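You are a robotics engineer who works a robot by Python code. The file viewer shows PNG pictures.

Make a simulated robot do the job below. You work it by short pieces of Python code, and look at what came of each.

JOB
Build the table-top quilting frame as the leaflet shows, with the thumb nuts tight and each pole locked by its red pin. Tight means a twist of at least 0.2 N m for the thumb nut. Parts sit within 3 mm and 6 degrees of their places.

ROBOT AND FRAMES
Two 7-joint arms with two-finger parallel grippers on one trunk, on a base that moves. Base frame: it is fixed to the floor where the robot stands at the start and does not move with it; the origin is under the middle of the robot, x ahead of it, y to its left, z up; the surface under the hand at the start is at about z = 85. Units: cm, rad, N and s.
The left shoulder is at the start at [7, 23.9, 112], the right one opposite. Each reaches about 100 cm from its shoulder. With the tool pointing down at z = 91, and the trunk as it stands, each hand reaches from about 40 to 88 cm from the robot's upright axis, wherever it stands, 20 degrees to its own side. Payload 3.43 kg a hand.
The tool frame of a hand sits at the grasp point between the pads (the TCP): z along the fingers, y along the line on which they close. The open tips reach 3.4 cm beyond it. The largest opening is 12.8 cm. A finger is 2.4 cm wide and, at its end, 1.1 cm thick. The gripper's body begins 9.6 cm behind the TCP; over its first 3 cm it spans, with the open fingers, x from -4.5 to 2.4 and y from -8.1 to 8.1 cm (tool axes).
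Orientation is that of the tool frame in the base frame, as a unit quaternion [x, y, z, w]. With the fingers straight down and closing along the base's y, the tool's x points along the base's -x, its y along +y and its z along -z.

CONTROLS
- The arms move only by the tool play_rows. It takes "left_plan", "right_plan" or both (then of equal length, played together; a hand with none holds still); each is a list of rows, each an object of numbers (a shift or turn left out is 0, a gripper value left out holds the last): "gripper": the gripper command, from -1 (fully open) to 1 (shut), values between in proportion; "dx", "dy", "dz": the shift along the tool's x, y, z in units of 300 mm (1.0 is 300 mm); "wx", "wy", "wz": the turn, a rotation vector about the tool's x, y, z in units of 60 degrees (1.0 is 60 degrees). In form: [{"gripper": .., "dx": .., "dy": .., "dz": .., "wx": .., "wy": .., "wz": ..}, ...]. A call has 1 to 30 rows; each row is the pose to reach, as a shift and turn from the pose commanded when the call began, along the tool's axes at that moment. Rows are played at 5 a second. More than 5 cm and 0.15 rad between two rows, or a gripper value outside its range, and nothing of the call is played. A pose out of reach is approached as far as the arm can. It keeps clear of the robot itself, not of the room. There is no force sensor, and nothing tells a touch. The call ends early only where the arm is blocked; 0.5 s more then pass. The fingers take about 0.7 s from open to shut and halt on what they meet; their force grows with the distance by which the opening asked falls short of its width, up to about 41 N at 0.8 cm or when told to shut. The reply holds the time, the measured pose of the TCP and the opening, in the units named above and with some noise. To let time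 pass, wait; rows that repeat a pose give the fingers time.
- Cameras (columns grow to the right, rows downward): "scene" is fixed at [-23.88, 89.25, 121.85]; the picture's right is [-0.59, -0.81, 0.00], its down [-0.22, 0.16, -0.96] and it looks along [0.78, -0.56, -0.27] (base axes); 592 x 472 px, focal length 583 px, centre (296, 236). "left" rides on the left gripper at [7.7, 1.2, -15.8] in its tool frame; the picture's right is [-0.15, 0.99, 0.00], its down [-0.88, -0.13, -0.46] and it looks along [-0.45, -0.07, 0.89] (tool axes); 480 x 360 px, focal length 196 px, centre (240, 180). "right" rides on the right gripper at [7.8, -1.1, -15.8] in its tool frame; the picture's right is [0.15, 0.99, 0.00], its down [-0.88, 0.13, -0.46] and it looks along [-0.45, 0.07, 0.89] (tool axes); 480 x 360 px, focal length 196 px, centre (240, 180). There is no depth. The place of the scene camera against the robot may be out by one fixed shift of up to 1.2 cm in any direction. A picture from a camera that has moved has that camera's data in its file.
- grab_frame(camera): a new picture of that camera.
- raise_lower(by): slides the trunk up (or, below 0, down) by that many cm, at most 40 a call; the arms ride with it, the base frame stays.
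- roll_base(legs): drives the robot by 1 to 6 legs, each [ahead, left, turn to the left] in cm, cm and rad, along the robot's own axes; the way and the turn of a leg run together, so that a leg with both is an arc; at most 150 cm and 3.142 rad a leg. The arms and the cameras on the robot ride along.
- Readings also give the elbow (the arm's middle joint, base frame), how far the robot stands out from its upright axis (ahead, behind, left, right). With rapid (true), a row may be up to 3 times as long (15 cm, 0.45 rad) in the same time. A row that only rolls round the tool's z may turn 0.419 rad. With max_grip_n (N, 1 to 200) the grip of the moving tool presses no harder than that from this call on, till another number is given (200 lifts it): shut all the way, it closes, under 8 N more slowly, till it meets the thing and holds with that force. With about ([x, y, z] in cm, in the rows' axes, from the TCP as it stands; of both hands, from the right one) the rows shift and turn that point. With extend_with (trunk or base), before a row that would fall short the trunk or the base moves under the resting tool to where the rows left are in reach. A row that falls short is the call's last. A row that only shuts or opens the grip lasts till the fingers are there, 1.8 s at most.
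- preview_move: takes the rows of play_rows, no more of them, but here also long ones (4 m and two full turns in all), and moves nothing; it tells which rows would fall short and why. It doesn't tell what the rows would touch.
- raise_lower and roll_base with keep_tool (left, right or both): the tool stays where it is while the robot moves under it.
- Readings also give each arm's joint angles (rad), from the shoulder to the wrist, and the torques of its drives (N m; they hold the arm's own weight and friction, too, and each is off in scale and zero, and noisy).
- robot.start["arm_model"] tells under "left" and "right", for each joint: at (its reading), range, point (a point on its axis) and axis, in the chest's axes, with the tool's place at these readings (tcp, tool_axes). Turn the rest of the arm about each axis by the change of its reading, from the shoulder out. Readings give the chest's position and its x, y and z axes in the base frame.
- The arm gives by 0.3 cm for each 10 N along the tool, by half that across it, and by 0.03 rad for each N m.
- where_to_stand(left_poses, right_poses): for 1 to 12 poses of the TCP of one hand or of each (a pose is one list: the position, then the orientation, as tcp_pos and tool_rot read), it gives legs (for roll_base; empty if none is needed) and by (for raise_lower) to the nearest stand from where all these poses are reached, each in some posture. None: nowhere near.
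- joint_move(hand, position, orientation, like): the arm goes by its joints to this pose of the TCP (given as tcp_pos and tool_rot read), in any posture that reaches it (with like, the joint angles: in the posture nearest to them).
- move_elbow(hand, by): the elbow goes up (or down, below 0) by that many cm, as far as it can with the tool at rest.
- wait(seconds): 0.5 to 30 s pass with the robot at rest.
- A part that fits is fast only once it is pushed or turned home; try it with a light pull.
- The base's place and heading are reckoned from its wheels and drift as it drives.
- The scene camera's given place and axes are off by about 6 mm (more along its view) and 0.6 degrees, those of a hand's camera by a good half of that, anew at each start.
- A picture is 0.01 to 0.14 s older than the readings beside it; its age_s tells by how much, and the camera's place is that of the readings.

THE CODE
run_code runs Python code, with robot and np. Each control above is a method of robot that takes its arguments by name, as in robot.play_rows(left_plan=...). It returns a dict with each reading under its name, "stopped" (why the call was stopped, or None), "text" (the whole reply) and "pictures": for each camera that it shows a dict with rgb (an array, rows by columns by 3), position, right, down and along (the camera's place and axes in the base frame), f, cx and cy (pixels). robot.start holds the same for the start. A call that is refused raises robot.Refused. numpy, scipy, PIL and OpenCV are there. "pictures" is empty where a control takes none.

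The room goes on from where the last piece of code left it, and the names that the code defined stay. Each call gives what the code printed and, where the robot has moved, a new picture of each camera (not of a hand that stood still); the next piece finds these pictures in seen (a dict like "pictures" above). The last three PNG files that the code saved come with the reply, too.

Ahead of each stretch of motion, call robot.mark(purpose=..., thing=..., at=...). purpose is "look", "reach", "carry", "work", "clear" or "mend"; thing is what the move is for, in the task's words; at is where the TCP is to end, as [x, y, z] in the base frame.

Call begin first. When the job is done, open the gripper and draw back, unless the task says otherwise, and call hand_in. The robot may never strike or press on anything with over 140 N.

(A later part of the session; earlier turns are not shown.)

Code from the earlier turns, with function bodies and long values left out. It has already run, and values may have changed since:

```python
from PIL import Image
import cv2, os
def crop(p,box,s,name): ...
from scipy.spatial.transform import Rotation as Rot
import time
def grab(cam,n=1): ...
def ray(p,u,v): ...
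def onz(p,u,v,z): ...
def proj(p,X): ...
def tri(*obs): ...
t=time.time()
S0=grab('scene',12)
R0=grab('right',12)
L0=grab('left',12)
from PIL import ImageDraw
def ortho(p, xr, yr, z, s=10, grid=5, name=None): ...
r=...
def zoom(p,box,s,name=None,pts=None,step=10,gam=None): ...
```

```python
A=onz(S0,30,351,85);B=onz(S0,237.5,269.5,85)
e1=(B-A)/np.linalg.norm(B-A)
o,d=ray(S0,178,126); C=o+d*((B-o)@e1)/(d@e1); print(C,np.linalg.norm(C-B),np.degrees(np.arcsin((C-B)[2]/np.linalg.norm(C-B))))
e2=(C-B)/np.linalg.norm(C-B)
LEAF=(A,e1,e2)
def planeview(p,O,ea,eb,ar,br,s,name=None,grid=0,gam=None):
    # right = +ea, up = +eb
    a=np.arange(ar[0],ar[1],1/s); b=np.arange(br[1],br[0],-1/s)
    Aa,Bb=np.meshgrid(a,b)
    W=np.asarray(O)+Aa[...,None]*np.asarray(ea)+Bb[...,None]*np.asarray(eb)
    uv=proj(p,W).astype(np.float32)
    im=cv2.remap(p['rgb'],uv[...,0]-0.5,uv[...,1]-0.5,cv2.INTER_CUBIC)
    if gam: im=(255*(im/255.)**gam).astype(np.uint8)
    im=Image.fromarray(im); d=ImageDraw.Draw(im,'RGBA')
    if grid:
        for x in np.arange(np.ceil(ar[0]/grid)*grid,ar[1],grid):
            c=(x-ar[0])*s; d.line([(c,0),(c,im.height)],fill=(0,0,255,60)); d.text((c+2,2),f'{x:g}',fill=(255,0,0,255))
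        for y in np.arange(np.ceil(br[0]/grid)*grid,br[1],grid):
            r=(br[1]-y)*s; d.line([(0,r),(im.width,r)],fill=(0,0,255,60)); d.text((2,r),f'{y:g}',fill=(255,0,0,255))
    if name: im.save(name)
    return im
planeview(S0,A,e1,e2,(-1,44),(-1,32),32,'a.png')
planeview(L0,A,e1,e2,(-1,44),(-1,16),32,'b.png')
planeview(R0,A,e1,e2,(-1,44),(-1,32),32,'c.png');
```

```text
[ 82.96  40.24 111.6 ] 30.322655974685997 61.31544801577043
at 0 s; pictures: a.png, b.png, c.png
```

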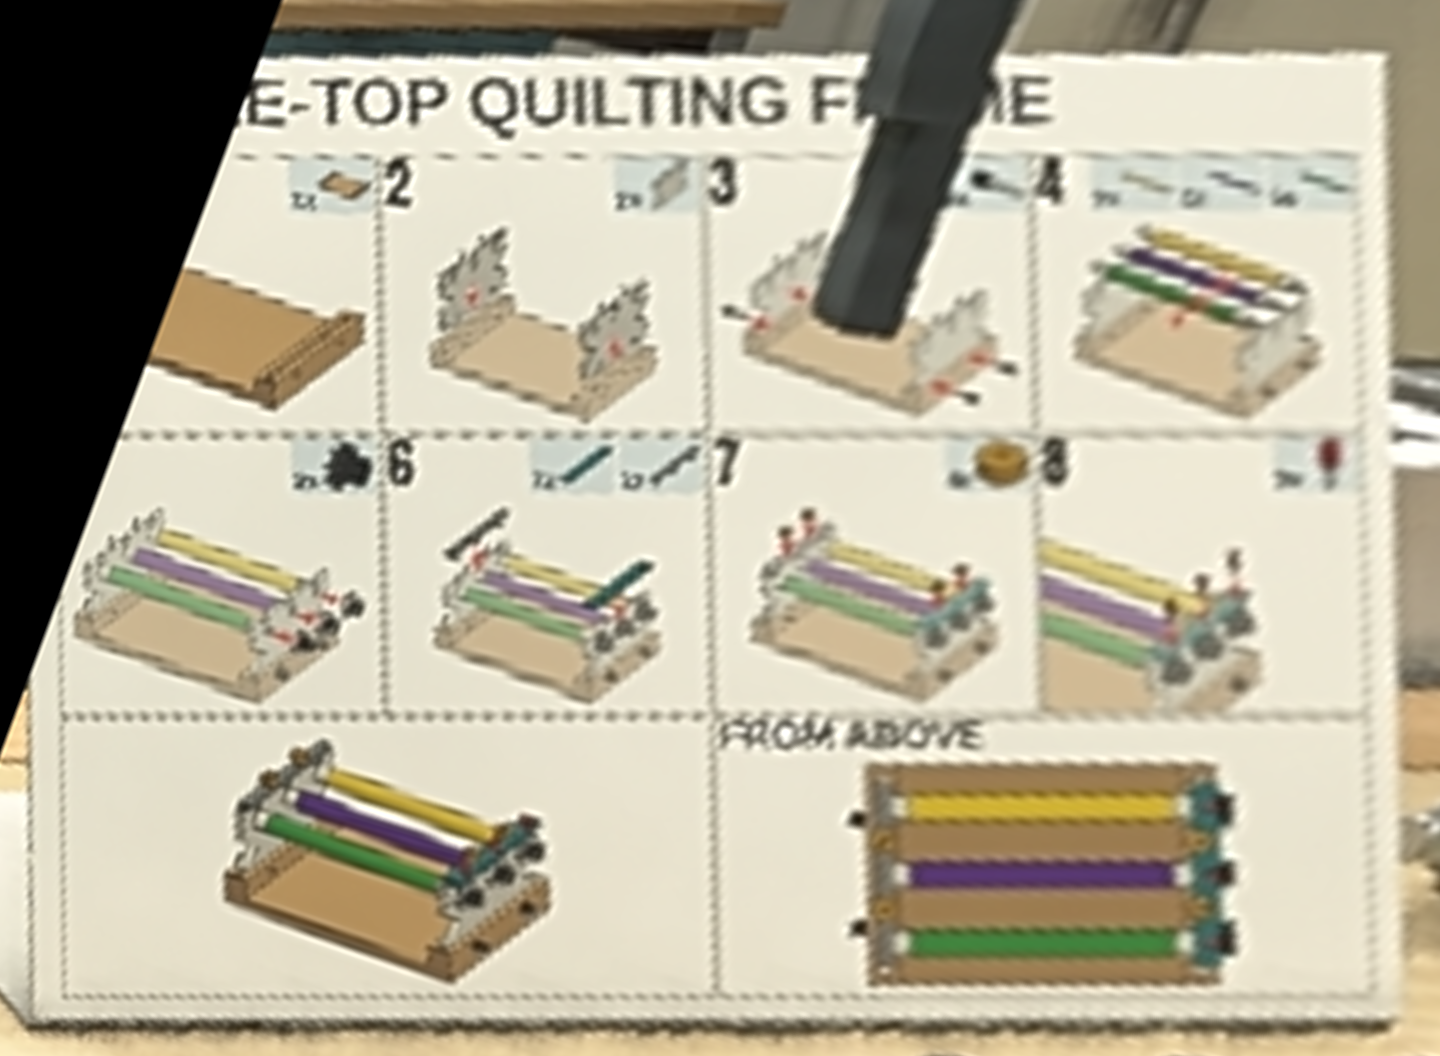

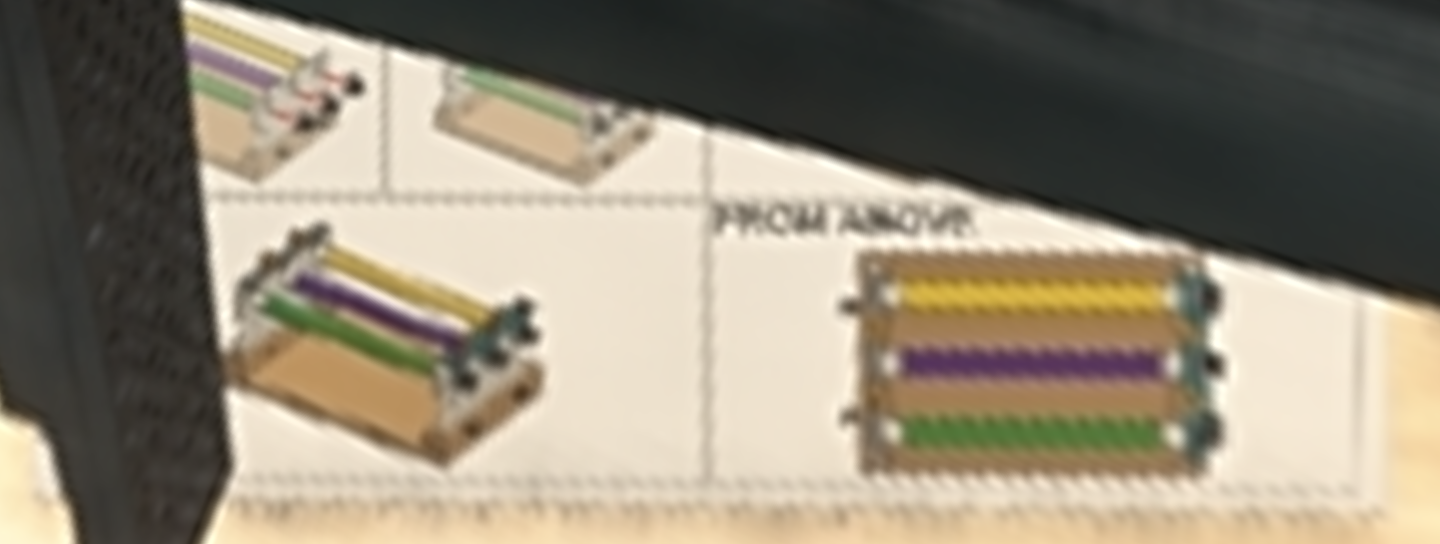

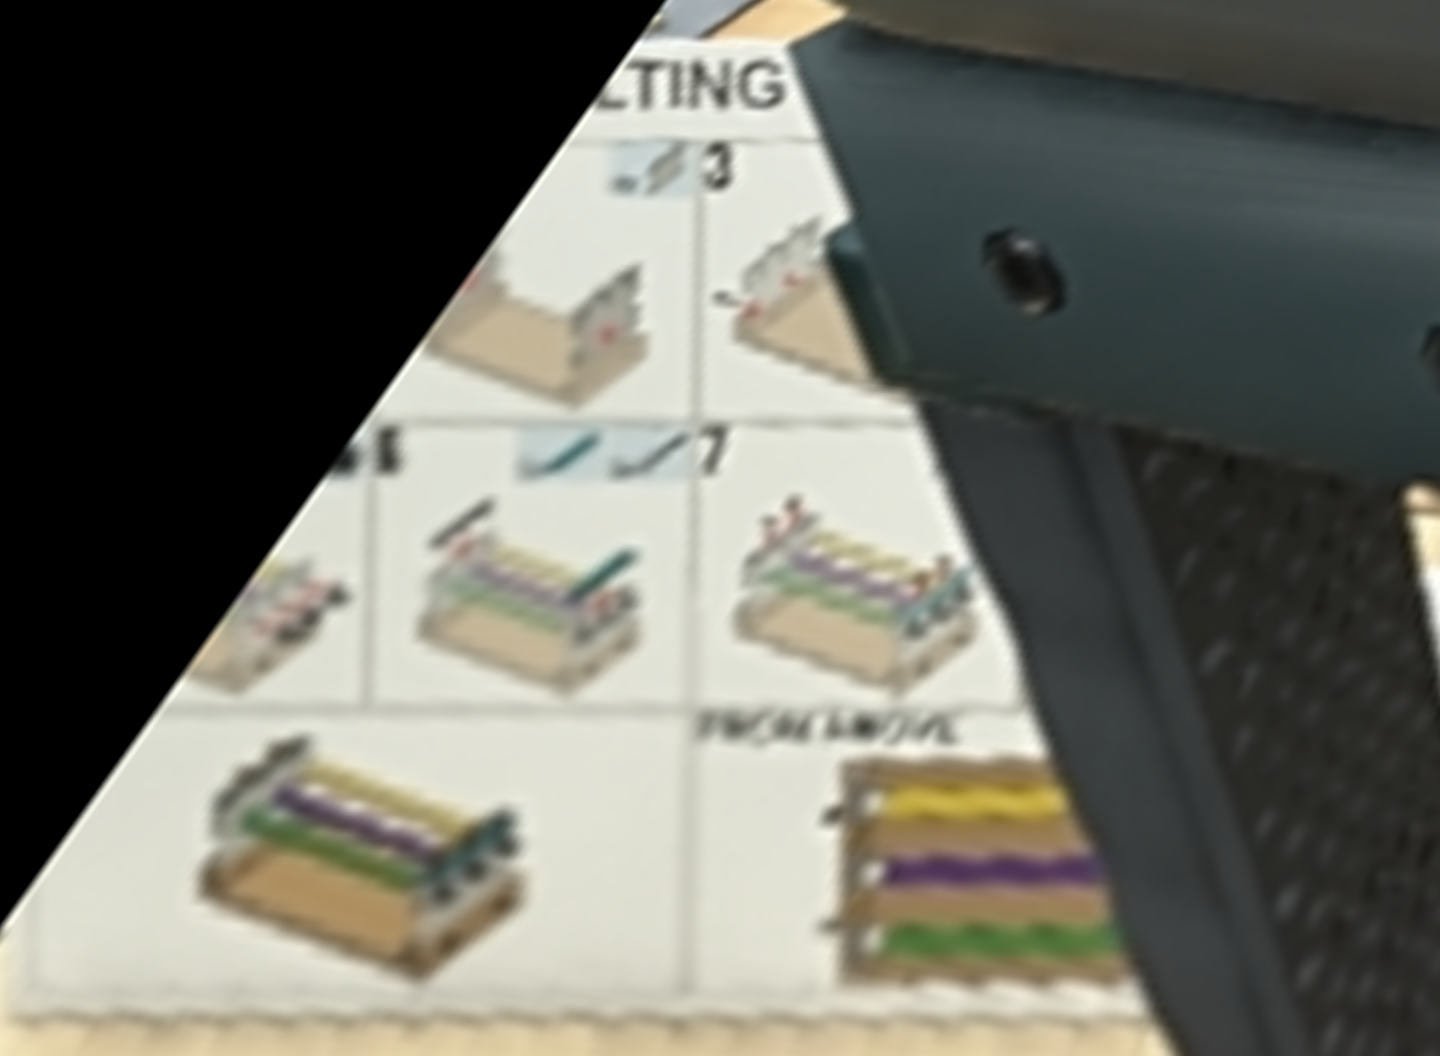

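```python
zoom(L0,(0,210,100,320),10,'a.png')
zoom(S0,(220,180,450,260),6,'b.png')
zoom(L0,(20,0,270,210),5.5,'c.png');
```

```text
at 0 s; pictures: a.png, b.png, c.png
```

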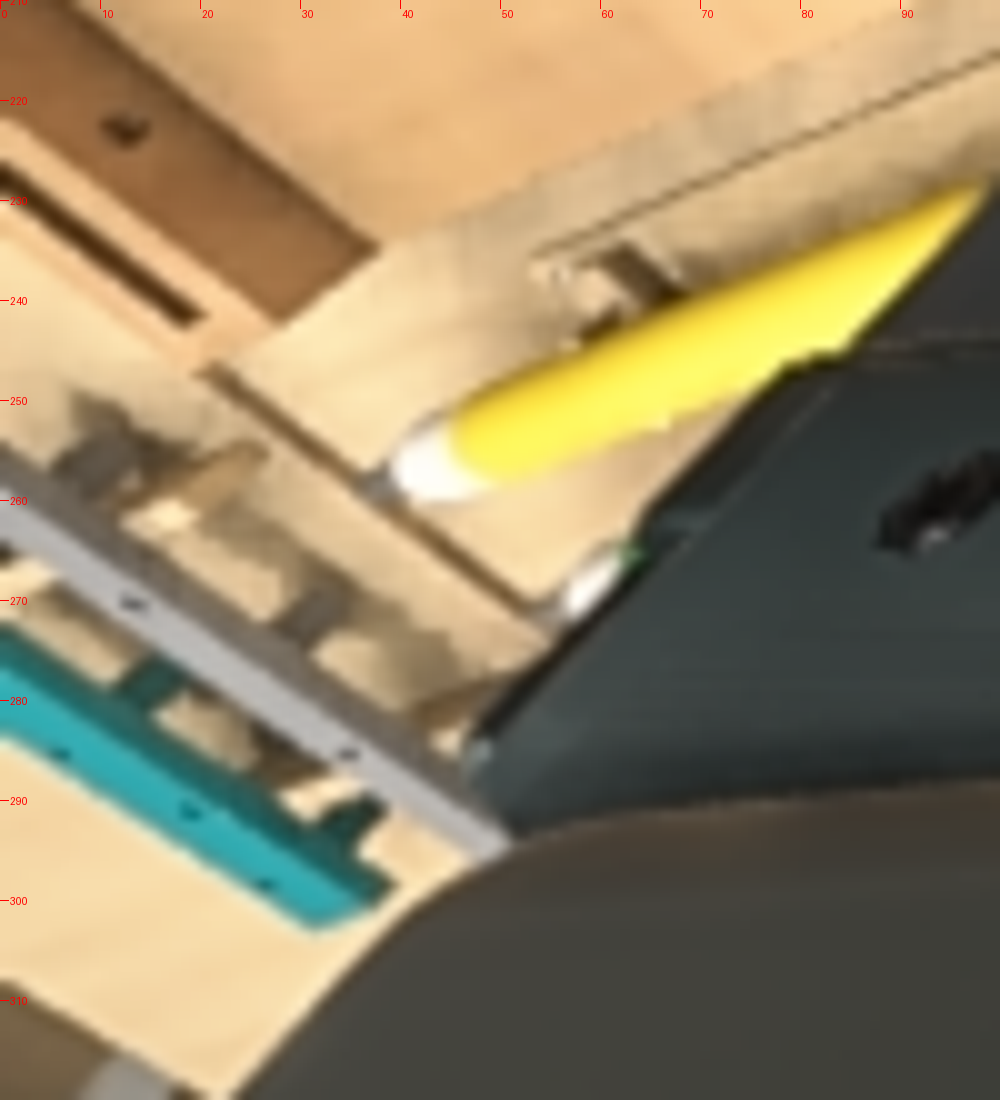

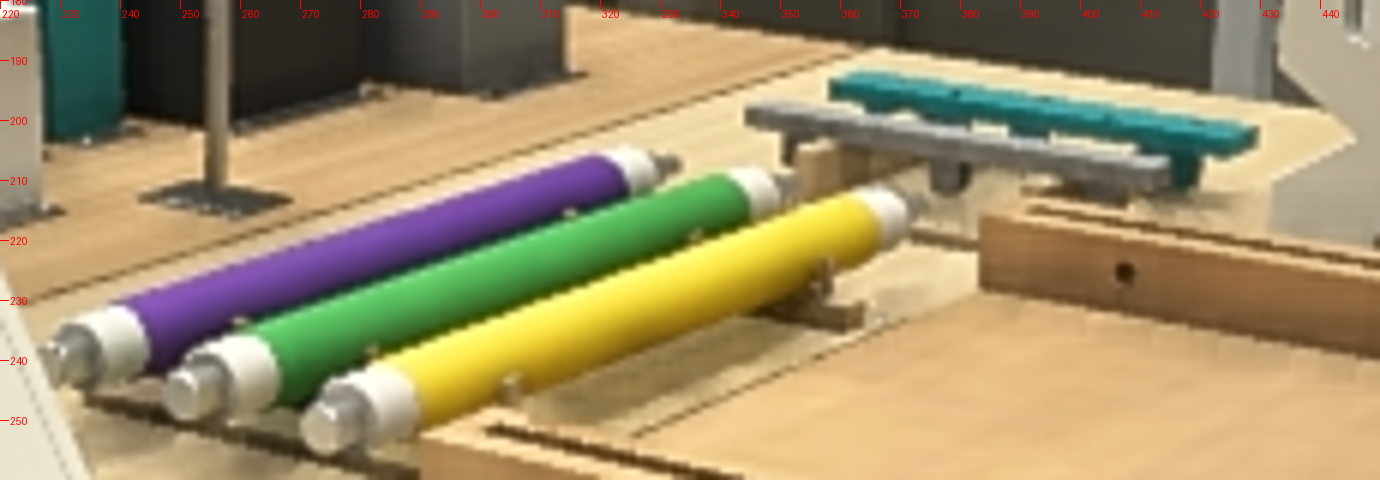

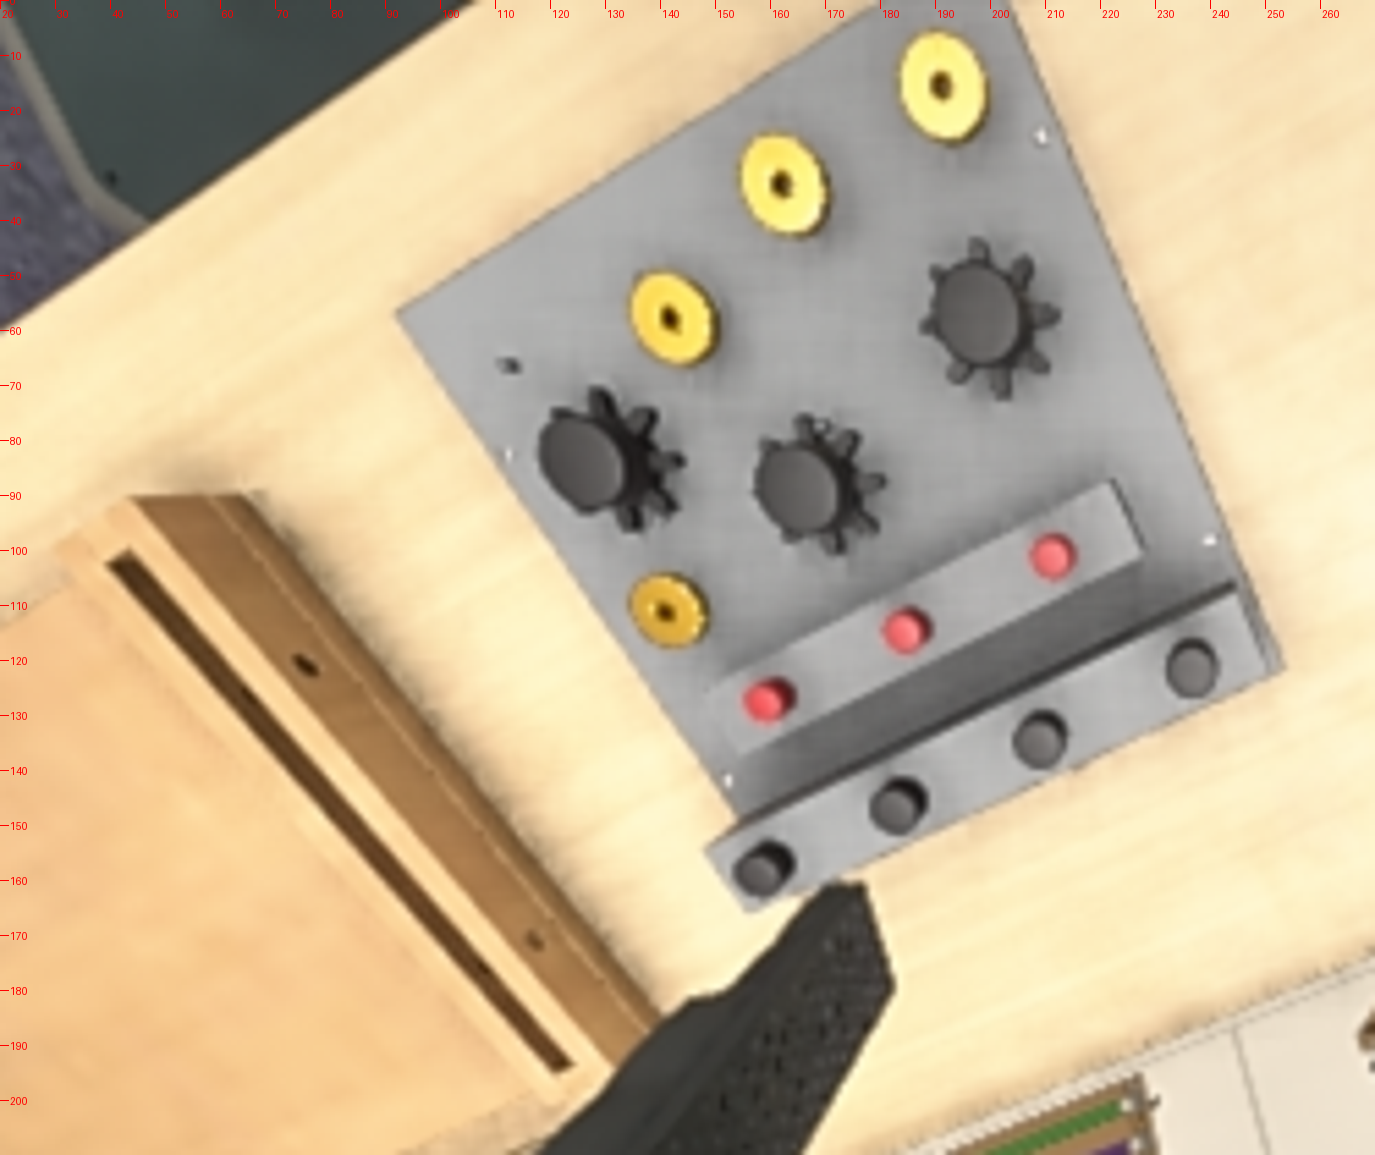

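```python
zoom(R0,(130,150,330,245),7,'a.png',gam=1.8)
zoom(S0,(370,150,550,260),8,'b.png');
```

```text
at 0 s; pictures: a.png, b.png
```

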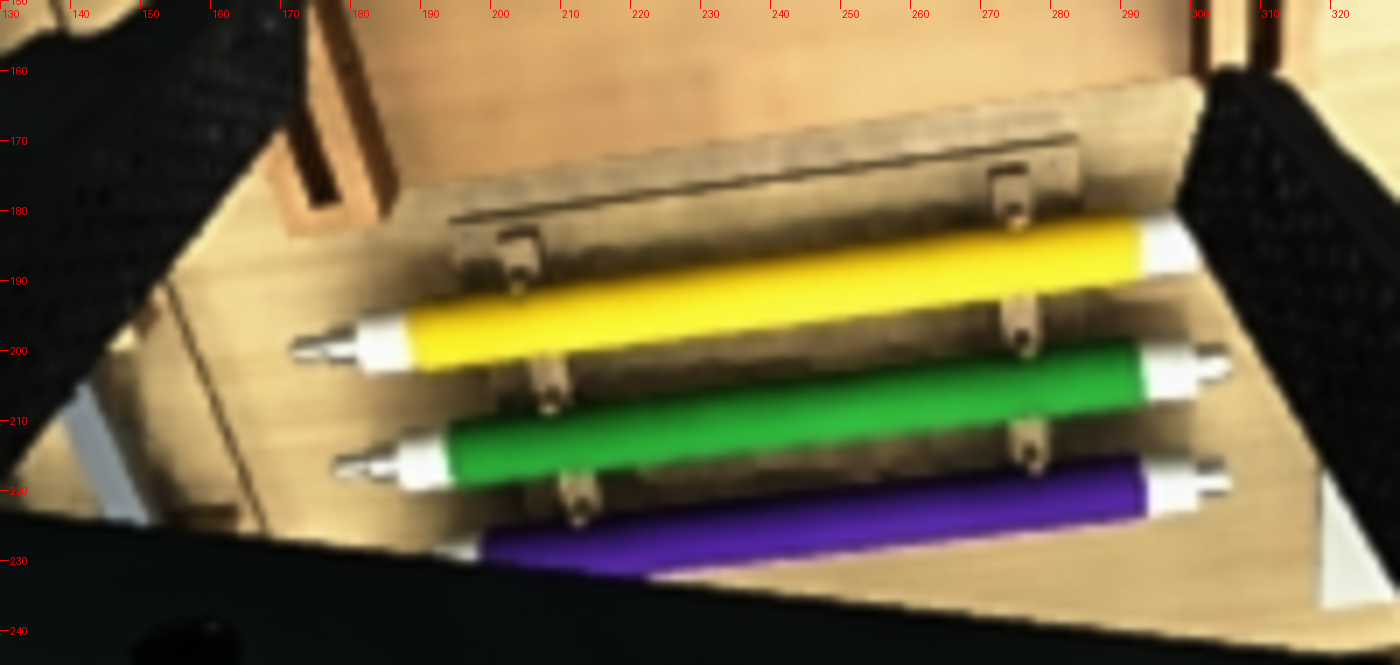

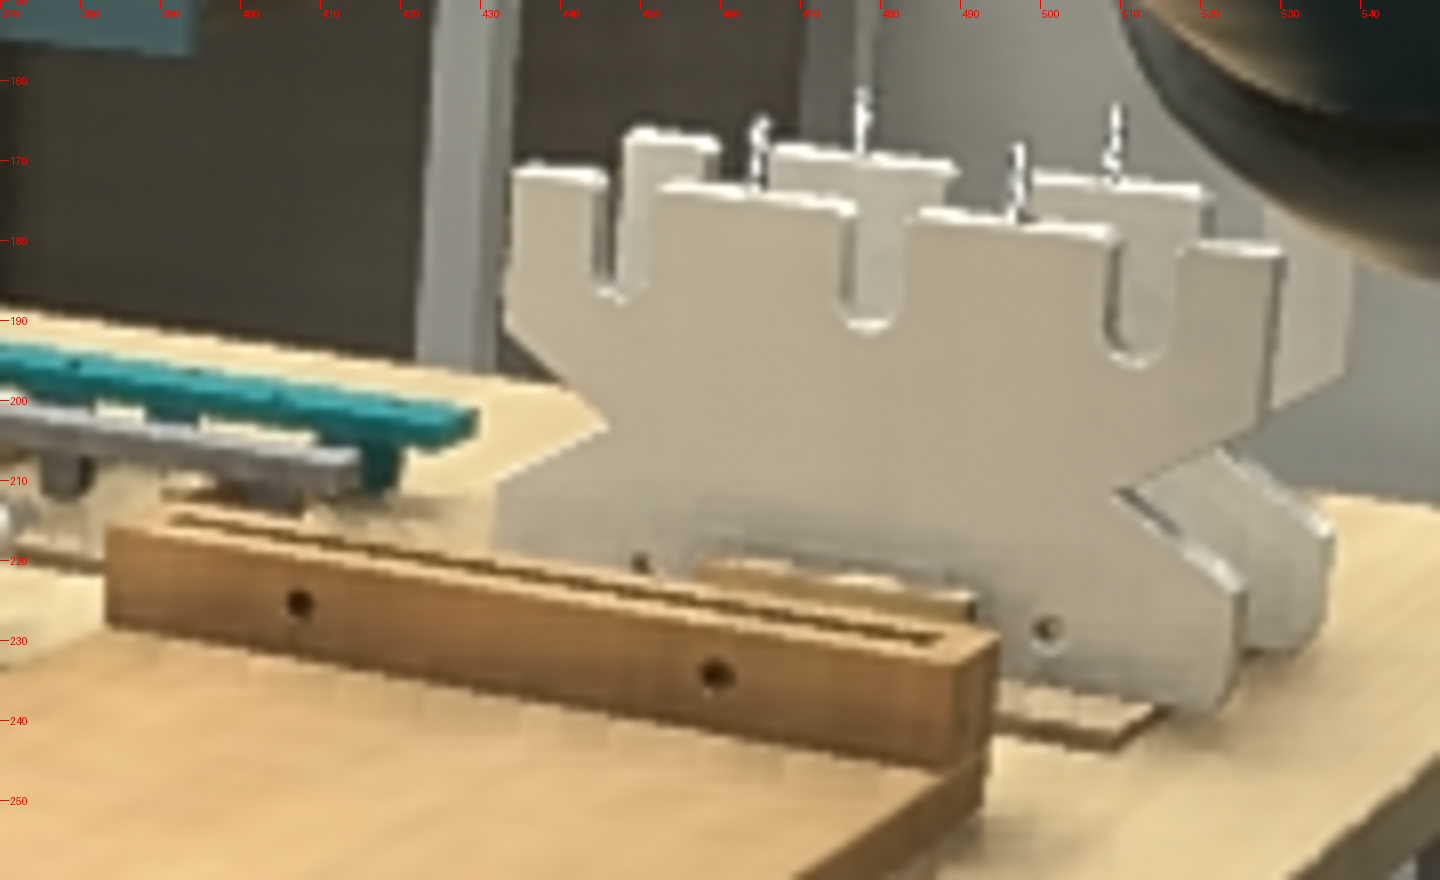

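```python
OBS={ # name: [(pic,u,v)]
'Lslot_near':[(S0,411.5,275.3),(R0,311.5,57),(L0,41.2,101.0)],
'Lslot_far':[(S0,301.5,251.5),(L0,122.6,194.3)],
'Rslot_near':[(S0,487,229.8),(R0,145.3,86.8)],
'Rslot_far':[(S0,392,214.6),(R0,176.6,179.2),(L0,19.5,242)],
'Lhole_near':[(S0,377.7,280.3),(L0,75.4,120.8)],
'Lhole_far':[(S0,318,266),(L0,117.2,171.1)],
'Rhole_far_in':[(S0,407.5,225.3),(L0,12.5,222.8)],
'Lrail_on':[(S0,412.3,281.2),(R0,320.8,49),(L0,43,90)],
'Rrail_if':[(S0,383.2,215.8),(R0,184.3,181),(L0,28,242.4)],
'nut1':[(S0,292.6,367.6),(R0,462.5,32.7),(L0,191,15.5)],
'nut2':[(S0,320.2,349.8),(R0,432.2,37.7),(L0,162,33.4)],
'nut3':[(S0,334.3,332.2),(R0,403,50.2),(L0,141.8,57.8)],
'nut4':[(S0,316,306.3),(R0,368.6,93.1),(L0,141,111.2)],
'wh1':[(S0,266,338),(R0,450.7,66),(L0,197.5,57.2)],
'wh2':[(S0,293,314.8),(R0,408.4,82),(L0,165.2,88.7)],
'wh3':[(S0,338.5,307.7),(R0,382.6,67.2),(L0,125.5,84.3)],
'red1':[(S0,231,312.3),(R0,439,104),(L0,211.3,100.8)],
'red2':[(S0,259,299.8),(R0,411.7,108),(L0,184.3,114.5)],
'red3':[(S0,283.8,288.3),(R0,384.8,111.6),(L0,158.8,127.4)],
'blk1':[(S0,189.8,297.5),(R0,454.2,126.5),(L0,236.7,121.8)],
'blk2':[(S0,219.8,285.7),(R0,426.7,130.3),(L0,208.8,134.7)],
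'blk3':[(S0,246.7,275),(R0,399.7,134),(L0,182.7,146.8)],
'blk4':[(S0,271.2,265),(R0,373.3,137.6),(L0,157.9,158.3)],
'scr1':[(S0,195.5,349.2),(L0,240,98)],
'scr2':[(S0,269.2,379.3),(R0,462.4,43.8),(L0,209.3,24.5)],
'scr3':[(S0,362,321),(R0,358.5,61),(L0,112.6,82.5)],
'scr4':[(R0,351.5,121),(L0,152.5,141.7)],
'traycorner':[(S0,393.3,329),(R0,357.6,34.2),(L0,91.7,57)],
'green_L':[(S0,250,246.3),(R0,306,202)],
'purple_L':[(S0,229,241.5),(R0,306,218.8)],
'purple_R':[(S0,333,207),(R0,184,231.5)],
'teal_far':[(S0,360.5,192.3),(L0,34,301.8)],
'teal_h':[(S0,379.3,195.5),(L0,19,291.3)],
'stud1n':[(S0,497.3,168),(R0,53.3,122)],'stud1f':[(S0,465,164.6),(R0,75.5,162)],
'stud2n':[(S0,509.5,163),(R0,10,128.6)],'stud2f':[(S0,477.8,161),(R0,36.5,167.4)],
}
W={k:tri(*v) for k,v in OBS.items()}
d=(W['Lslot_far'][0]-W['Lslot_near'][0]+W['Rslot_far'][0]-W['Rslot_near'][0]); TH=np.arctan2(d[1],d[0])
O0=np.mean([W[k][0] for k in ['Lslot_far','Lslot_near','Rslot_far','Rslot_near']],0); O0[2]=0
print(np.degrees(TH),O0)
RT=Rot.from_rotvec([0,0,TH]).as_matrix()
def toT(X): return (np.asarray(X)-O0)@RT
def toW(X): return np.asarray(X)@RT.T+O0
for k,(X,e) in W.items(): print(k,X,toT(X),np.array(e).ravel())
print(toT([0,0,0]),toT(A),toT(B),toT(C))
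for uv in [(0,66),(355,0)]: print('edge',toT(onz(R0,*uv,85)))
print(toT(onz(S0,580,215,85)),toT(onz(S0,365,188,85)))
```

```text
17.05876502053178 [53.2   8.32  0.  ]
Lslot_near [37.39 21.86 89.96] [-11.14  17.57  89.96] [-0.8  0.5 -0.1  0.4 -1.3 -0.7]
Lslot_far [58.68 28.29 89.83] [11.1  17.47 89.83] [-0.6  0.3 -0.6 -0. ]
Rslot_near [ 47.73 -11.73  90.07] [-11.11 -17.57  90.07] [-0.4  0.1 -0.3 -0.4]
Rslot_far [68.98 -5.11 89.97] [ 11.15 -17.47  89.97] [-1.   0.5 -0.2 -1.  -1.   0.9]
Lhole_near [41.78 25.05 88.5 ] [-6.01 19.34 88.5 ] [-0.5  0.4 -0.7 -0.1]
Lhole_far [53.39 28.56 88.51] [ 6.12 19.29 88.51] [-0.7  0.4 -0.7 -0.1]
Rhole_far_in [63.37 -4.54 88.68] [  5.95 -15.28  88.68] [-0.6  0.6 -1.2  0.2]
Lrail_on [35.77 23.29 89.82] [-12.27  19.42  89.82] [-0.4  0.  -0.2  0.3 -0.5 -0.5]
Rrail_if [69.45 -3.01 89.88] [ 12.21 -15.6   89.88] [-0.3  0.6  0.2 -0.4 -0.8  0.7]
nut1 [28.5  51.91 86.98] [-10.82  48.91  86.98] [-0.8 -0.4 -1.4  1.1 -0.5 -2.1]
nut2 [30.16 46.31 87.  ] [-10.88  43.07  87.  ] [-0.8 -0.1 -1.   1.  -0.8 -1.7]
nut3 [33.09 41.51 87.02] [-9.49 37.62 87.02] [-0.7  0.2 -0.6  1.  -1.  -1.4]
nut4 [41.91 37.95 87.04] [-2.1  31.63 87.04] [-1.   0.1 -0.3  0.3 -0.8 -0.7]
wh1 [34.59 51.82 88.56] [-5.03 47.04 88.56] [-0.8 -0.5 -1.3  1.  -0.5 -1.9]
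wh2 [38.62 44.64 88.53] [-3.28 39.   88.53] [-1.  -0.2 -0.7  0.5 -0.7 -1.2]
wh3 [36.84 37.7  88.54] [-7.02 32.88 88.54] [-0.9 -0.3 -0.8  0.7 -0.7 -1.4]
red1 [41.85 52.83 89.84] [ 2.21 45.87 89.84] [-0.8 -0.  -0.4  0.5 -0.7 -0.9]
red2 [43.49 47.24 89.82] [ 2.14 40.05 89.82] [-1.  -0.  -0.4  0.3 -0.7 -0.8]
red3 [45.12 41.66 89.82] [ 2.06 34.24 89.82] [-0.7  0.2 -0.2  0.4 -0.7 -0.7]
blk1 [45.81 57.03 91.84] [ 7.23 48.73 91.84] [-0.9 -0.8 -1.   0.5 -0.3 -1.3]
blk2 [47.45 51.46 91.82] [ 7.16 42.92 91.82] [-1.  -0.5 -0.7  0.3 -0.4 -0.9]
blk3 [49.09 45.9  91.79] [ 7.09 37.12 91.79] [-1.  -0.2 -0.4  0.1 -0.6 -0.6]
blk4 [50.72 40.31 91.81] [ 7.01 31.3  91.81] [-1.   0.1 -0.2 -0.1 -0.7 -0.3]
scr1 [42.6  58.06 85.46] [ 4.46 50.66 85.46] [-0.6  0.1 -0.4 -0.2]
scr2 [29.83 54.49 85.58] [-8.79 50.98 85.58] [-0.8 -0.  -1.   1.  -0.7 -1.7]
scr3 [36.03 33.7  85.59] [-8.97 29.29 85.59] [-0.9  0.2 -0.4  0.5 -0.9 -1. ]
scr4 [48.63 37.46 85.61] [ 4.18 29.19 85.61] [-0.1  0.4 -0.2 -0.5]
traycorner [31.43 31.59 85.41] [-13.98  28.63  85.41] [-0.5  0.3 -0.3  0.7 -0.9 -1. ]
green_L [71.75 31.59 88.52] [24.56 16.8  88.52] [-1.4 -1.1 -0.7 -1.1]
purple_L [77.45 33.25 88.57] [30.5  16.71 88.57] [-1.9 -1.6 -0.9 -1.5]
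purple_R [88.04 -3.22 88.75] [ 29.92 -21.26  88.75] [-1.  -0.5 -0.4 -0.8]
teal_far [ 93.89 -18.03  89.59] [ 31.17 -37.14  89.59] [-0.4  0.3 -0.6  0.2]
teal_h [ 88.56 -20.03  89.31] [ 25.49 -37.48  89.31] [-0.5  0.5 -0.8  0.3]
stud1n [ 54.88 -23.54 100.98] [ -7.74 -30.96 100.98] [-0.3  0.1 -0.4 -0.3]
stud1f [ 62.16 -21.4  101.04] [ -0.15 -31.05 101.04] [-0.5  0.  -0.5 -0.5]
stud2n [ 57.18 -31.41 101.12] [ -7.84 -39.15 101.12] [-0.3  0.1 -0.4 -0.3]
stud2f [ 64.6  -29.39 100.88] [ -0.16 -39.4  100.88] [-0.3  0.  -0.4 -0.3]
[-53.3    7.65   0.  ] [22.79 63.99 85.  ] [23.26 21.62 85.  ] [ 37.82  21.78 111.6 ]
edge [-20.27 -50.86  85.  ]
edge [-19.96  27.7   85.  ]
[-19.51 -66.26  85.  ] [ 45.38 -64.18  85.  ]
at 0 s; pictures: none, as the robot has not moved
```

```python
from scipy.optimize import least_squares
AM=robot.start['arm_model']
def fk_chest(h,q):
    m=AM[h]; R=np.eye(3); t=np.zeros(3); pts=[]; axs=[]
    for i in range(7):
        a=np.array(m['axis'][i]);a=a/np.linalg.norm(a);p=np.array(m['point'][i])
        pts.append(R@p+t); axs.append(R@a)
        Ri=Rot.from_rotvec(a*(q[i]-m['at'][i])).as_matrix()
        t=t+R@(p-Ri@p); R=R@Ri
    return R@np.array(m['tcp'])+t, R@np.array(m['tool_axes']).T, np.array(pts), np.array(axs)
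def ik_chest(h,p,R,q0,it=60,mid=0.0):
    q=np.array(q0,float); rg=np.array(AM[h]['range'])
    for k in range(it):
        pp,RR,pts,axs=fk_chest(h,q)
        e=np.r_[(p-pp)/30,Rot.from_matrix(R@RR.T).as_rotvec()]
        J=np.vstack([np.cross(axs,pp-pts).T/30,axs.T])
        n=np.linalg.norm(e)
        if n<2e-4 and (mid==0 or k>25): break
        if n>0.4: e=e*0.4/n
        mg=np.minimum(q-rg[:,0],rg[:,1]-q)
        w=np.clip(mg/0.25,0.02,1)
        Jw=J*w
        Jp=(w[:,None]*Jw.T)@np.linalg.inv(Jw@Jw.T+1e-4*np.eye(6))
        dq=Jp@e
        if mid and k<=20:
            g=np.exp(-(q-rg[:,0])/0.3)-np.exp(-(rg[:,1]-q)/0.3)
            dq+=(np.eye(7)-np.linalg.pinv(J)@J)@g*mid
        q=np.clip(q+dq,rg[:,0]+.01,rg[:,1]-.01)
    return q,n,pts
def Rt(yaw=0,pitch=0,roll=0):
    """tool orientation in the table frame. yaw 0: tool x = -U, y=+V, z down. pitch>0: fingers lean to the side away from the camera (camera goes below)"""
    R0_=np.diag([-1.,1,-1])
    return Rot.from_euler('z',yaw,degrees=True).as_matrix()@R0_@Rot.from_euler('y',-pitch,degrees=True).as_matrix()@Rot.from_euler('z',roll,degrees=True).as_matrix()
print(Rt(0,45))
def feas(h,stand,pT,R_,seeds):
    U,V,hd,z=stand
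    Rb=Rot.from_euler('z',hd,degrees=True).as_matrix()
    p=Rb.T@(np.array(pT)-[U,V,z]); R=Rb.T@R_
    best=None; rg=np.array(AM[h]['range'])
    for s in seeds:
        q,n,pts=ik_chest(h,p,R,s,mid=0.3)
        if n<2e-3:
            mg=np.minimum(q-rg[:,0],rg[:,1]-q).min()
            if best is None or mg>best[0]: best=(mg,q,Rb@pts[3]+[U,V,z])
    return best
seeds={'right':[AM['right']['at'],[0.5,1.2,-0.5,1.4,-1.5,1.2,0],[0.5,0.8,-0.5,1.4,1.5,-1.2,0]],'left':[AM['left']['at'],[0.5,1.2,0.5,1.4,1.5,-1.2,0],[0.5,0.8,0.5,1.4,-1.5,1.2,0]]}
tasks=[('right','plate2',(-4,-39,95),Rt()),('right','slotL',(0,17.5,97),Rt()),('right','cap',(22,-37.5,91),Rt()),
('right','purple',(30,-1.5,90),Rt(90)),('right','purple-',(30,-1.5,90),Rt(-90)),('right','wheel1',(-5,47,90),Rt(90)),('right','wheel1-',(-5,47,90),Rt(-90)),
('right','wheelins',(7.6,-24,97),Rt(-90,-90)),('right','wheelins2',(-7.6,-24,97),Rt(-90,-90)),
('right','pinpickA',(7,36,92),Rt(90,45)),('right','pinpickA2',(7,38,92),Rt(-90,45)),('right','pinpickB',(7,36,92),Rt(-90,-45)),
('right','pininsA',(-6,-22,90),Rt(-90,-45)),('right','pininsB',(-6,-22,90),Rt(90,45)),
('left','pinpickA',(7,47,92),Rt(90,45)),('left','pinpickA0',(7,47,92),Rt(0,45)),('left','pininsA',(-6,22,90),Rt(90,-45)),('left','pininsB',(-6,22,90),Rt(-90,45)),
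('left','nut',(-11,49,89),Rt()),('left','nutR',(3.8,-17.5,104),Rt()),('left','nutL',(-3.8,17.5,104),Rt()),('left','red',(7.6,-19,104),Rt()),('left','purple',(30,-1.5,90),Rt(-90))]
for st in [(-53.3,7.65,-17,112),(-53.3,7.65,0,112),(-48,7.65,0,112),(-48,7.65,0,122)]:
    print(st)
    for h,n,p,R_ in tasks:
        b=feas(h,st,p,R_,seeds[h]); print('  ',h,n,None if b is None else (round(b[0],2),b[1],b[2]))
```

```text
), array([ -8.52,  51.2 , 130.29]))
   left pinpickA0 (np.float64(0.14), array([-0.39,  1.08,  0.65,  2.37,  0.85, -1.45,  0.71]), array([-33.  ,  66.81,  94.28]))
   left pininsA (np.float64(0.15), array([-0.44,  1.85,  0.06,  2.37,  2.13, -0.45,  2.25]), array([-20.37,  65.31, 121.81]))
   left pininsB (np.float64(0.15), array([ 0.07,  1.31, -0.08,  2.37,  1.77, -1.05, -0.54]), array([-24.08,  66.76, 101.32]))
   left nut (np.float64(0.14), array([ 0.41,  2.07, -0.8 ,  2.38,  1.68, -1.02,  0.78]), array([-33.77,  66.89, 130.06]))
   left nutR (np.float64(0.4), array([ 1.88,  0.06, -1.64,  1.29,  1.89, -1.61,  1.52]), array([ -1.07,  15.88, 125.23]))
   left nutL (np.float64(0.21), array([-0.67,  2.35,  0.89,  2.21,  2.09, -1.27,  1.43]), array([-11.25,  49.37, 136.11]))
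   left red (np.float64(0.37), array([ 1.86,  0.  , -1.65,  1.09,  1.87, -1.64,  1.38]), array([ -1.68,  13.35, 124.36]))
   left purple (np.float64(0.36), array([ 1.54,  0.08, -1.31,  0.43,  1.33, -1.65, -0.93]), array([  1.11,  15.98, 111.71]))
(-53.3, 7.65, 0, 112)
   right plate2 (np.float64(0.32), array([ 1.75,  1.3 , -1.6 ,  1.96, -1.47,  1.69, -2.48]), array([-32.34, -56.98, 114.42]))
   right slotL (np.float64(0.46), array([ 1.81,  0.06, -1.65,  1.6 ,  1.81, -1.51,  1.52]), array([ -4.91, -15.94, 122.01]))
   right cap (np.float64(0.32), array([ 1.52,  0.68, -1.36,  0.9 ,  1.43, -1.69,  0.2 ]), array([-11.44, -41.11, 111.07]))
   right purple None
   right purple- None
   right wheel1 None
   right wheel1- None
   right wheelins (np.float64(0.63), array([ 0.86,  1.  , -0.83,  1.34, -0.39,  1.37, -1.54]), array([-26.03, -51.2 ,  97.2 ]))
   right wheelins2 (np.float64(0.68), array([ 0.15,  1.11, -0.14,  1.84, -0.48,  1.27, -1.41]), array([-40.46, -54.72,  93.28]))
   right pinpickA (np.float64(0.35), array([ 1.28, -0.05, -1.23,  1.32,  1.43, -1.08, -0.32]), array([ -5.48, -11.19, 101.08]))
   right pinpickA2 None
   right pinpickB (np.float64(0.38), array([ 1.39, -0.02, -1.39,  1.32, -1.57,  0.95, -0.31]), array([ -4.53, -12.26, 104.91]))
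   right pininsA (np.float64(0.49), array([ 0.64,  1.21, -0.57,  2.03,  1.98, -1.31,  2.2 ]), array([-34.33, -55.92, 100.01]))
   right pininsB (np.float64(0.48), array([ 0.59,  1.18, -0.5 ,  2.03,  1.96, -1.35, -0.93]), array([-34.27, -55.5 ,  98.76]))
   left pinpickA (np.float64(0.23), array([ 1.93,  0.62, -2.22,  1.78, -1.74,  1.78, -0.51]), array([-12.03,  54.15, 123.32]))
   left pinpickA0 (np.float64(0.28), array([-0.75,  2.08,  0.39,  2.23,  0.64, -0.75,  1.59]), array([-29.44,  68.03, 126.34]))
   left pininsA (np.float64(0.32), array([ 0.81,  0.92, -0.74,  2.19,  1.7 , -1.27,  2.62]), array([-24.91,  64.11,  94.85]))
   left pininsB (np.float64(0.32), array([ 0.75,  0.88, -0.65,  2.19,  1.68, -1.33, -0.51]), array([-24.97,  63.08,  92.95]))
   left nut (np.float64(0.27), array([-0.51,  2.11,  0.2 ,  2.25,  1.74, -1.  ,  0.82]), array([-32.89,  67.72, 130.32]))
   left nutR (np.float64(0.05), array([ 1.91, -0.36, -1.65,  0.89,  1.95, -1.61,  1.25]), array([ -9.81,  13.34, 124.93]))
   left nutL (np.float64(0.12), array([ 1.64,  0.5 , -1.22,  1.99, -1.34,  1.89, -1.6 ]), array([ -7.78,  49.12, 116.29]))
   left red None
   left purple None
(-48, 7.65, 0, 112)
   right plate2 (np.float64(0.29), array([ 1.68,  1.41, -1.5 ,  2.11, -1.46,  1.72, -2.43]), array([-31.27, -58.29, 113.3 ]))
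   right slotL (np.float64(0.47), array([ 1.83,  0.07, -1.64,  1.76,  1.82, -1.47,  1.67]), array([  0.14, -16.24, 123.01]))
   right cap (np.float64(0.34), array([ 1.54,  0.84, -1.44,  1.21,  1.51, -1.67,  0.36]), array([-10.48, -46.4 , 111.52]))
   right purple (np.float64(0.51), array([ 1.66,  0.14, -1.78,  0.81,  1.77, -1.5 , -0.92]), array([  1.35, -19.39, 115.43]))
   right purple- (np.float64(0.49), array([ 1.64,  0.14, -1.73,  0.81, -1.42,  1.52, -0.91]), array([  1.39, -19.5 , 114.79]))
   right wheel1 None
   right wheel1- None
   right wheelins (np.float64(0.71), array([ 0.72,  1.11, -0.76,  1.54, -0.35,  1.29, -1.56]), array([-25.63, -53.88,  97.7 ]))
   right wheelins2 (np.float64(0.54), array([-0.14,  1.32, -0.06,  1.97, -0.28,  1.17, -1.65]), array([-39.61, -57.93, 100.56]))
   right pinpickA (np.float64(0.38), array([ 1.26, -0.02, -1.25,  1.52,  1.34, -1.09, -0.14]), array([ -0.33, -12.54,  99.99]))
   right pinpickA2 None
   right pinpickB (np.float64(0.41), array([ 1.38,  0.01, -1.41,  1.52, -1.69,  0.93, -0.11]), array([  0.81, -13.68, 104.47]))
   right pininsA (np.float64(0.34), array([ 0.44,  1.32, -0.44,  2.18,  2.01, -1.21,  2.2 ]), array([-33.64, -57.73, 102.48]))
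   right pininsB (np.float64(0.34), array([ 0.37,  1.28, -0.33,  2.18,  1.98, -1.27, -0.92]), array([-33.62, -57.25, 100.63]))
   left pinpickA (np.float64(0.21), array([ 1.98,  0.67, -2.26,  1.96, -1.72,  1.8 , -0.39]), array([ -8.41,  56.02, 124.37]))
   left pinpickA0 (np.float64(0.13), array([-0.65,  1.97,  0.31,  2.38,  0.61, -0.85,  1.56]), array([-28.38,  70.39, 124.41]))
   left pininsA (np.float64(0.16), array([-0.96,  2.23,  0.57,  2.35,  2.3 , -0.3 ,  2.15]), array([-17.31,  64.17, 125.84]))
   left pininsB (np.float64(0.16), array([-0.99,  2.2 ,  0.61,  2.35,  2.22, -0.32, -0.92]), array([-17.59,  64.77, 124.85]))
   left nut (np.float64(0.12), array([-0.37,  1.92,  0.16,  2.39,  1.64, -1.18,  0.9 ]), array([-33.01,  71.43, 125.08]))
   left nutR (np.float64(0.08), array([ 2.07, -0.32, -1.83,  1.13, -0.95,  1.43, -1.8 ]), array([ -6.28,  14.66, 130.48]))
   left nutL None
   left red (np.float64(0.02), array([ 1.89, -0.38, -1.6 ,  0.89,  1.9 , -1.64,  1.28]), array([ -4.82,  12.27, 124.24]))
   left purple None
(-48, 7.65, 0, 122)
   right plate2 (np.float64(0.39), array([ 1.41,  1.42, -1.49,  2.12, -1.63,  1.52, -2.43]), array([-31.65, -58.38, 120.6 ]))
   right slotL (np.float64(0.47), array([ 1.62,  0.07, -1.67,  1.78,  1.61, -1.46,  1.71]), array([  1.52, -16.11, 124.1 ]))
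   right cap (np.float64(0.42), array([ 1.31,  0.82, -1.29,  1.19,  1.38, -1.58,  0.34]), array([-10.78, -45.83, 114.76]))
   right purple (np.float64(0.46), array([ 1.4 ,  0.13, -1.41,  0.77,  1.35, -1.54, -0.94]), array([  0.97, -18.8 , 115.18]))
   right purple- (np.float64(0.53), array([ 1.49,  0.13, -1.68,  0.77, -1.54,  1.43, -0.93]), array([  1.34, -18.88, 118.19]))
   right wheel1 None
   right wheel1- None
   right wheelins (np.float64(0.65), array([ 0.62,  1.02, -0.78,  1.39, -0.39,  1.36, -1.73]), array([-25.34, -51.81, 103.43]))
   right wheelins2 (np.float64(0.68), array([-0.11,  1.11, -0.14,  1.83, -0.48,  1.27, -1.68]), array([-40.26, -54.67, 102.22]))
   right pinpickA (np.float64(0.38), array([ 1.08, -0.02, -1.27,  1.46,  1.22, -1.03, -0.26]), array([ -3.13, -12.44, 102.9 ]))
   right pinpickA2 None
   right pinpickB (np.float64(0.41), array([ 1.2 ,  0.  , -1.44,  1.46, -1.81,  0.88, -0.2 ]), array([ -1.25, -13.45, 107.  ]))
   right pininsA (np.float64(0.41), array([ 0.25,  1.24, -0.46,  2.1 ,  1.87, -1.13,  2.06]), array([-34.72, -56.53, 107.73]))
   right pininsB (np.float64(0.41), array([ 0.21,  1.21, -0.4 ,  2.1 ,  1.85, -1.17, -1.07]), array([-34.98, -56.14, 106.57]))
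   left pinpickA (np.float64(0.24), array([ 1.74,  0.67, -2.21,  1.91, -1.88,  1.77, -0.32]), array([ -6.39,  55.94, 126.25]))
   left pinpickA0 (np.float64(0.2), array([ 0.12,  0.97, -0.17,  2.31,  0.58, -1.33,  0.7 ]), array([-35.26,  66.39,  98.04]))
   left pininsA (np.float64(0.25), array([ 0.44,  0.9 , -0.62,  2.26,  1.49, -1.23,  2.53]), array([-26.94,  63.74,  97.88]))
   left pininsB (np.float64(0.25), array([ 0.38,  0.84, -0.53,  2.26,  1.48, -1.31, -0.62]), array([-27.59,  62.29,  95.7 ]))
   left nut (np.float64(0.16), array([-0.74,  1.98,  0.18,  2.35,  1.36, -0.94,  1.04]), array([-27.34,  70.45, 133.02]))
   left nutR (np.float64(0.11), array([ 1.72, -0.29, -1.62,  1.21,  1.74, -1.54,  1.5 ]), array([ -1.75,  15.85, 128.19]))
   left nutL None
   left red (np.float64(0.04), array([ 1.71, -0.36, -1.62,  1.  ,  1.74, -1.56,  1.35]), array([ -2.79,  13.18, 127.43]))
   left purple None
at 0 s; pictures: none, as the robot has not moved
```

```python
def rodr(a,th):
    K=np.array([[0,-a[2],a[1]],[a[2],0,-a[0]],[-a[1],a[0],0]]); return np.eye(3)+np.sin(th)*K+(1-np.cos(th))*K@K
AMn={h:dict(ax=np.array(AM[h]['axis'])/np.linalg.norm(AM[h]['axis'],axis=1)[:,None],pt=np.array(AM[h]['point']),at=np.array(AM[h]['at']),tcp=np.array(AM[h]['tcp']),R=np.array(AM[h]['tool_axes']).T,rg=np.array(AM[h]['range'])) for h in AM}
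def fk_chest(h,q):
    m=AMn[h]; R=np.eye(3); t=np.zeros(3); pts=np.zeros((7,3)); axs=np.zeros((7,3))
    for i in range(7):
        a=m['ax'][i];p=m['pt'][i]
        pts[i]=R@p+t; axs[i]=R@a
        Ri=rodr(a,q[i]-m['at'][i]); t=t+R@(p-Ri@p); R=R@Ri
    return R@m['tcp']+t,R@m['R'],pts,axs
seeds={'right':[AM['right']['at'],[1.3,0.8,-1.3,1.4,-1.5,1.4,-1.0],[1.3,0,-1.3,1.4,-1.5,1.4,1.0]],'left':[AM['left']['at'],[1.3,0.8,-1.3,1.6,1.7,-1.4,0]]}
def feas(h,stand,pT,R_,seeds):
    U,V,hd,z=stand
    Rb=rodr([0,0,1],np.radians(hd))
    p=Rb.T@(np.array(pT)-[U,V,z]); R=Rb.T@R_
    best=None; rg=AMn[h]['rg']
    for s in seeds:
        q,n,pts=ik_chest(h,p,R,s,it=40,mid=0.15)
        if n<2e-3 and q[5]*s[5]>0:
            mg=np.minimum(q-rg[:,0],rg[:,1]-q).min()
            if best is None or mg>best[0]: best=(mg,q,Rb@pts[3]+[U,V,z])
            if mg>0.25: break
    return best
tasks=[('right','pl2',(-4,-39,95),Rt()),('right','slL',(0,17.5,97),Rt()),('right','cap',(22,-37.5,91),Rt()),
('right','pur',(30,-1.5,90),Rt(-90)),('right','wh1',(-5,47,90),Rt(0)),
('right','wi1',(7.6,-24,97),Rt(-90,-90)),('right','wi2',(-7.6,-24,97),Rt(-90,-90)),
('right','ppk',(7,36,92),Rt(20,45)),('right','pin',(-6,-22,90),Rt(-90,-45)),('right','red',(2,46,92),Rt(0)),('right','nutR',(-3.8,-17.5,104),Rt(-90)),
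('left','ppk',(7,47,92),Rt(0,45)),('left','pin',(-6,22,90),Rt(90,-45)),('left','pin2',(6,22,90),Rt(90,-45)),
('left','nut',(-11,49,89),Rt()),('left','nutL',(3.8,17.5,104),Rt()),('left','nutL2',(-3.8,17.5,104),Rt())]
t=time.time()
print(' '*22,' '.join(f'{n:>5}' for _,n,_,_ in tasks))
for st in [(-50,8,15,118),(-50,15,5,118),(-50,15,15,118),(-50,22,0,118),(-50,22,8,118),(-48,18,5,122),(-52,12,20,118)]:
    out=[]
    for h,n,p,R_ in tasks:
        b=feas(h,st,p,R_,seeds[h]); out.append('   --' if b is None else f'{b[0]:5.2f}')
    print(f'{str(st):22}',' '.join(out))
print(time.time()-t)
```

```text
pl2   slL   cap   pur   wh1   wi1   wi2   ppk   pin   red  nutR   ppk   pin  pin2   nut  nutL nutL2
(-50, 8, 15, 118)       0.33  0.45  0.24  0.49  0.06  0.67  0.37  0.42  0.32  0.08  0.12  0.39  0.45  0.78  0.35  0.46  0.49
(-50, 15, 5, 118)       0.32  0.46  0.02  0.48  0.03  0.44  0.62  0.38  0.52  0.05  0.26  0.20  0.23  0.56  0.16  0.46  0.49
(-50, 15, 15, 118)      0.27  0.42  0.06  0.49  0.25  0.50  0.36  0.39  0.47  0.28  0.16  0.33  0.33  0.65  0.28  0.44  0.49
(-50, 22, 0, 118)       0.13  0.45    --  0.47  0.11  0.24  0.42  0.34  0.72  0.13  0.28  0.12  0.05  0.36  0.06  0.47  0.50
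(-50, 22, 8, 118)       0.10  0.41    --  0.49  0.27  0.26  0.40  0.34  0.67  0.30  0.22  0.22  0.08  0.44  0.16  0.43  0.46
(-48, 18, 5, 122)       0.24  0.45    --  0.52  0.11  0.36  0.54  0.30  0.58  0.14  0.21  0.17  0.15  0.48  0.10  0.49  0.50
(-52, 12, 20, 118)      0.33  0.43  0.11  0.50  0.29  0.54  0.43  0.40  0.43  0.32  0.15  0.48  0.52  0.73  0.43  0.38  0.45
4.86234974861145
at 0 s; pictures: none, as the robot has not moved
```

```python
for st in [(-50,12,16,112),(-50,12,16,118)]:
    out=[]
    for h,n,p,R_ in tasks:
        b=feas(h,st,p,R_,seeds[h]); out.append('   --' if b is None else f'{b[0]:5.2f}')
    print(f'{str(st):22}',' '.join(out))
robot.mark(purpose='reach',thing='side plates and parts tray',at=[51.4,9.3,120.5])
r=robot.roll_base(legs=[[3.3,4.4,0.576]],keep_tool='both')
print(r['text'])
```

```text
(-50, 12, 16, 112)      0.34  0.42  0.14  0.44  0.19  0.60  0.41  0.44  0.36  0.23  0.13  0.33  0.38  0.66  0.31  0.43  0.47
(-50, 12, 16, 118)      0.36  0.44  0.14  0.49  0.19  0.59  0.41  0.41  0.40  0.23  0.13  0.36  0.43  0.71  0.32  0.47  0.50
time_s: 4.5
left_tcp_pos: [47.13, 57.57, 112.57]
left_tool_rot: [-0.003, 1.0, -0.001, -0.002]
left_width: 12.8
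left_joint angles: [-0.792, 2.557, 0.895, 1.44, 2.217, -1.508, 0.162]
left_joint torques: [16.86, 5.8, 5.61, -4.3, 0.16, -0.25, 0.09]
left_elbow: [12.93, 59.88, 136.94]
right_tcp_pos: [51.28, 9.62, 120.59]
right_tool_rot: [-0.002, 1.0, -0.002, 0.0]
right_width: 12.79
right_joint angles: [1.995, 0.606, -1.201, 1.859, -1.012, 2.018, -1.239]
right_joint torques: [16.23, 0.36, 11.67, -1.32, -0.06, -0.12, 0.12]
right_elbow: [58.04, -19.57, 128.37]
trunk travel left (down, up): [-60.1, 33.9]
robot x, y, heading: [1.7, 3.72, 0.456]
stands out: [70.0, 29.9, 54.3, 53.6]
chest position: [2.08, 4.14, 112.01]
chest axes: [[0.898, 0.4399, -0.0043], [-0.4399, 0.8981, -0.0004], [0.0037, 0.0022, 1.0]]
cut short: leg 1
at 5 s; pictures: scene
```

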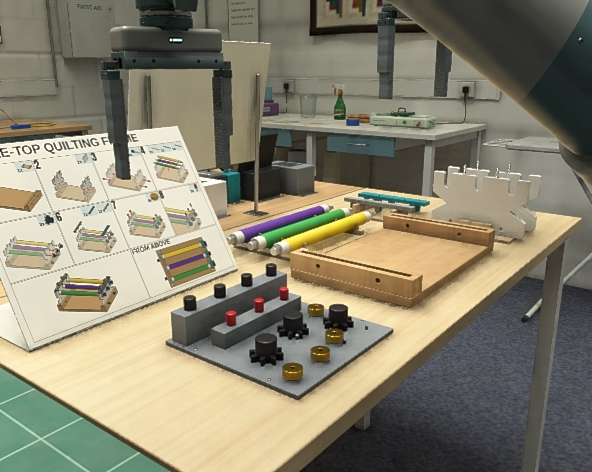

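```python
LAST=r
st0=(*toT([2.08,4.14,0])[:2],np.degrees(0.456-TH),112); print(st0)
print(' '*22,' '.join(f'{n:>5}' for _,n,_,_ in tasks))
for st in [st0,(st0[0],st0[1]+1,17,112)]:
    out=[]
    for h,n,p,R_ in tasks:
        b=feas(h,st,p,R_,seeds[h]); out.append('   --' if b is None else f'{b[0]:5.2f}')
    print(' '*22,' '.join(out))
def pose7(pT,R_): return [*map(float,toW(pT)),*map(float,Rot.from_matrix(RT@R_).as_quat())]
print(robot.where_to_stand(right_poses=[pose7(p,R_) for h,n,p,R_ in tasks if h=='right'],left_poses=[pose7(p,R_) for h,n,p,R_ in tasks if h=='left'])['text'])
```

```text
(np.float64(-50.09524363389534), np.float64(10.994498815126828), np.float64(9.068110437433761), 112)
                         pl2   slL   cap   pur   wh1   wi1   wi2   ppk   pin   red  nutR   ppk   pin  pin2   nut  nutL nutL2
                        0.28  0.44  0.15  0.43  0.01  0.61  0.44  0.39  0.38  0.02  0.22  0.26  0.33  0.62  0.23  0.42  0.46
                        0.34  0.42  0.14  0.44  0.22  0.58  0.43  0.44  0.36  0.25  0.12  0.35  0.39  0.67  0.32  0.43  0.47
legs: [[7.5, 0.0, 0.0]]
by: 0.0
at 5 s; pictures: scene
```

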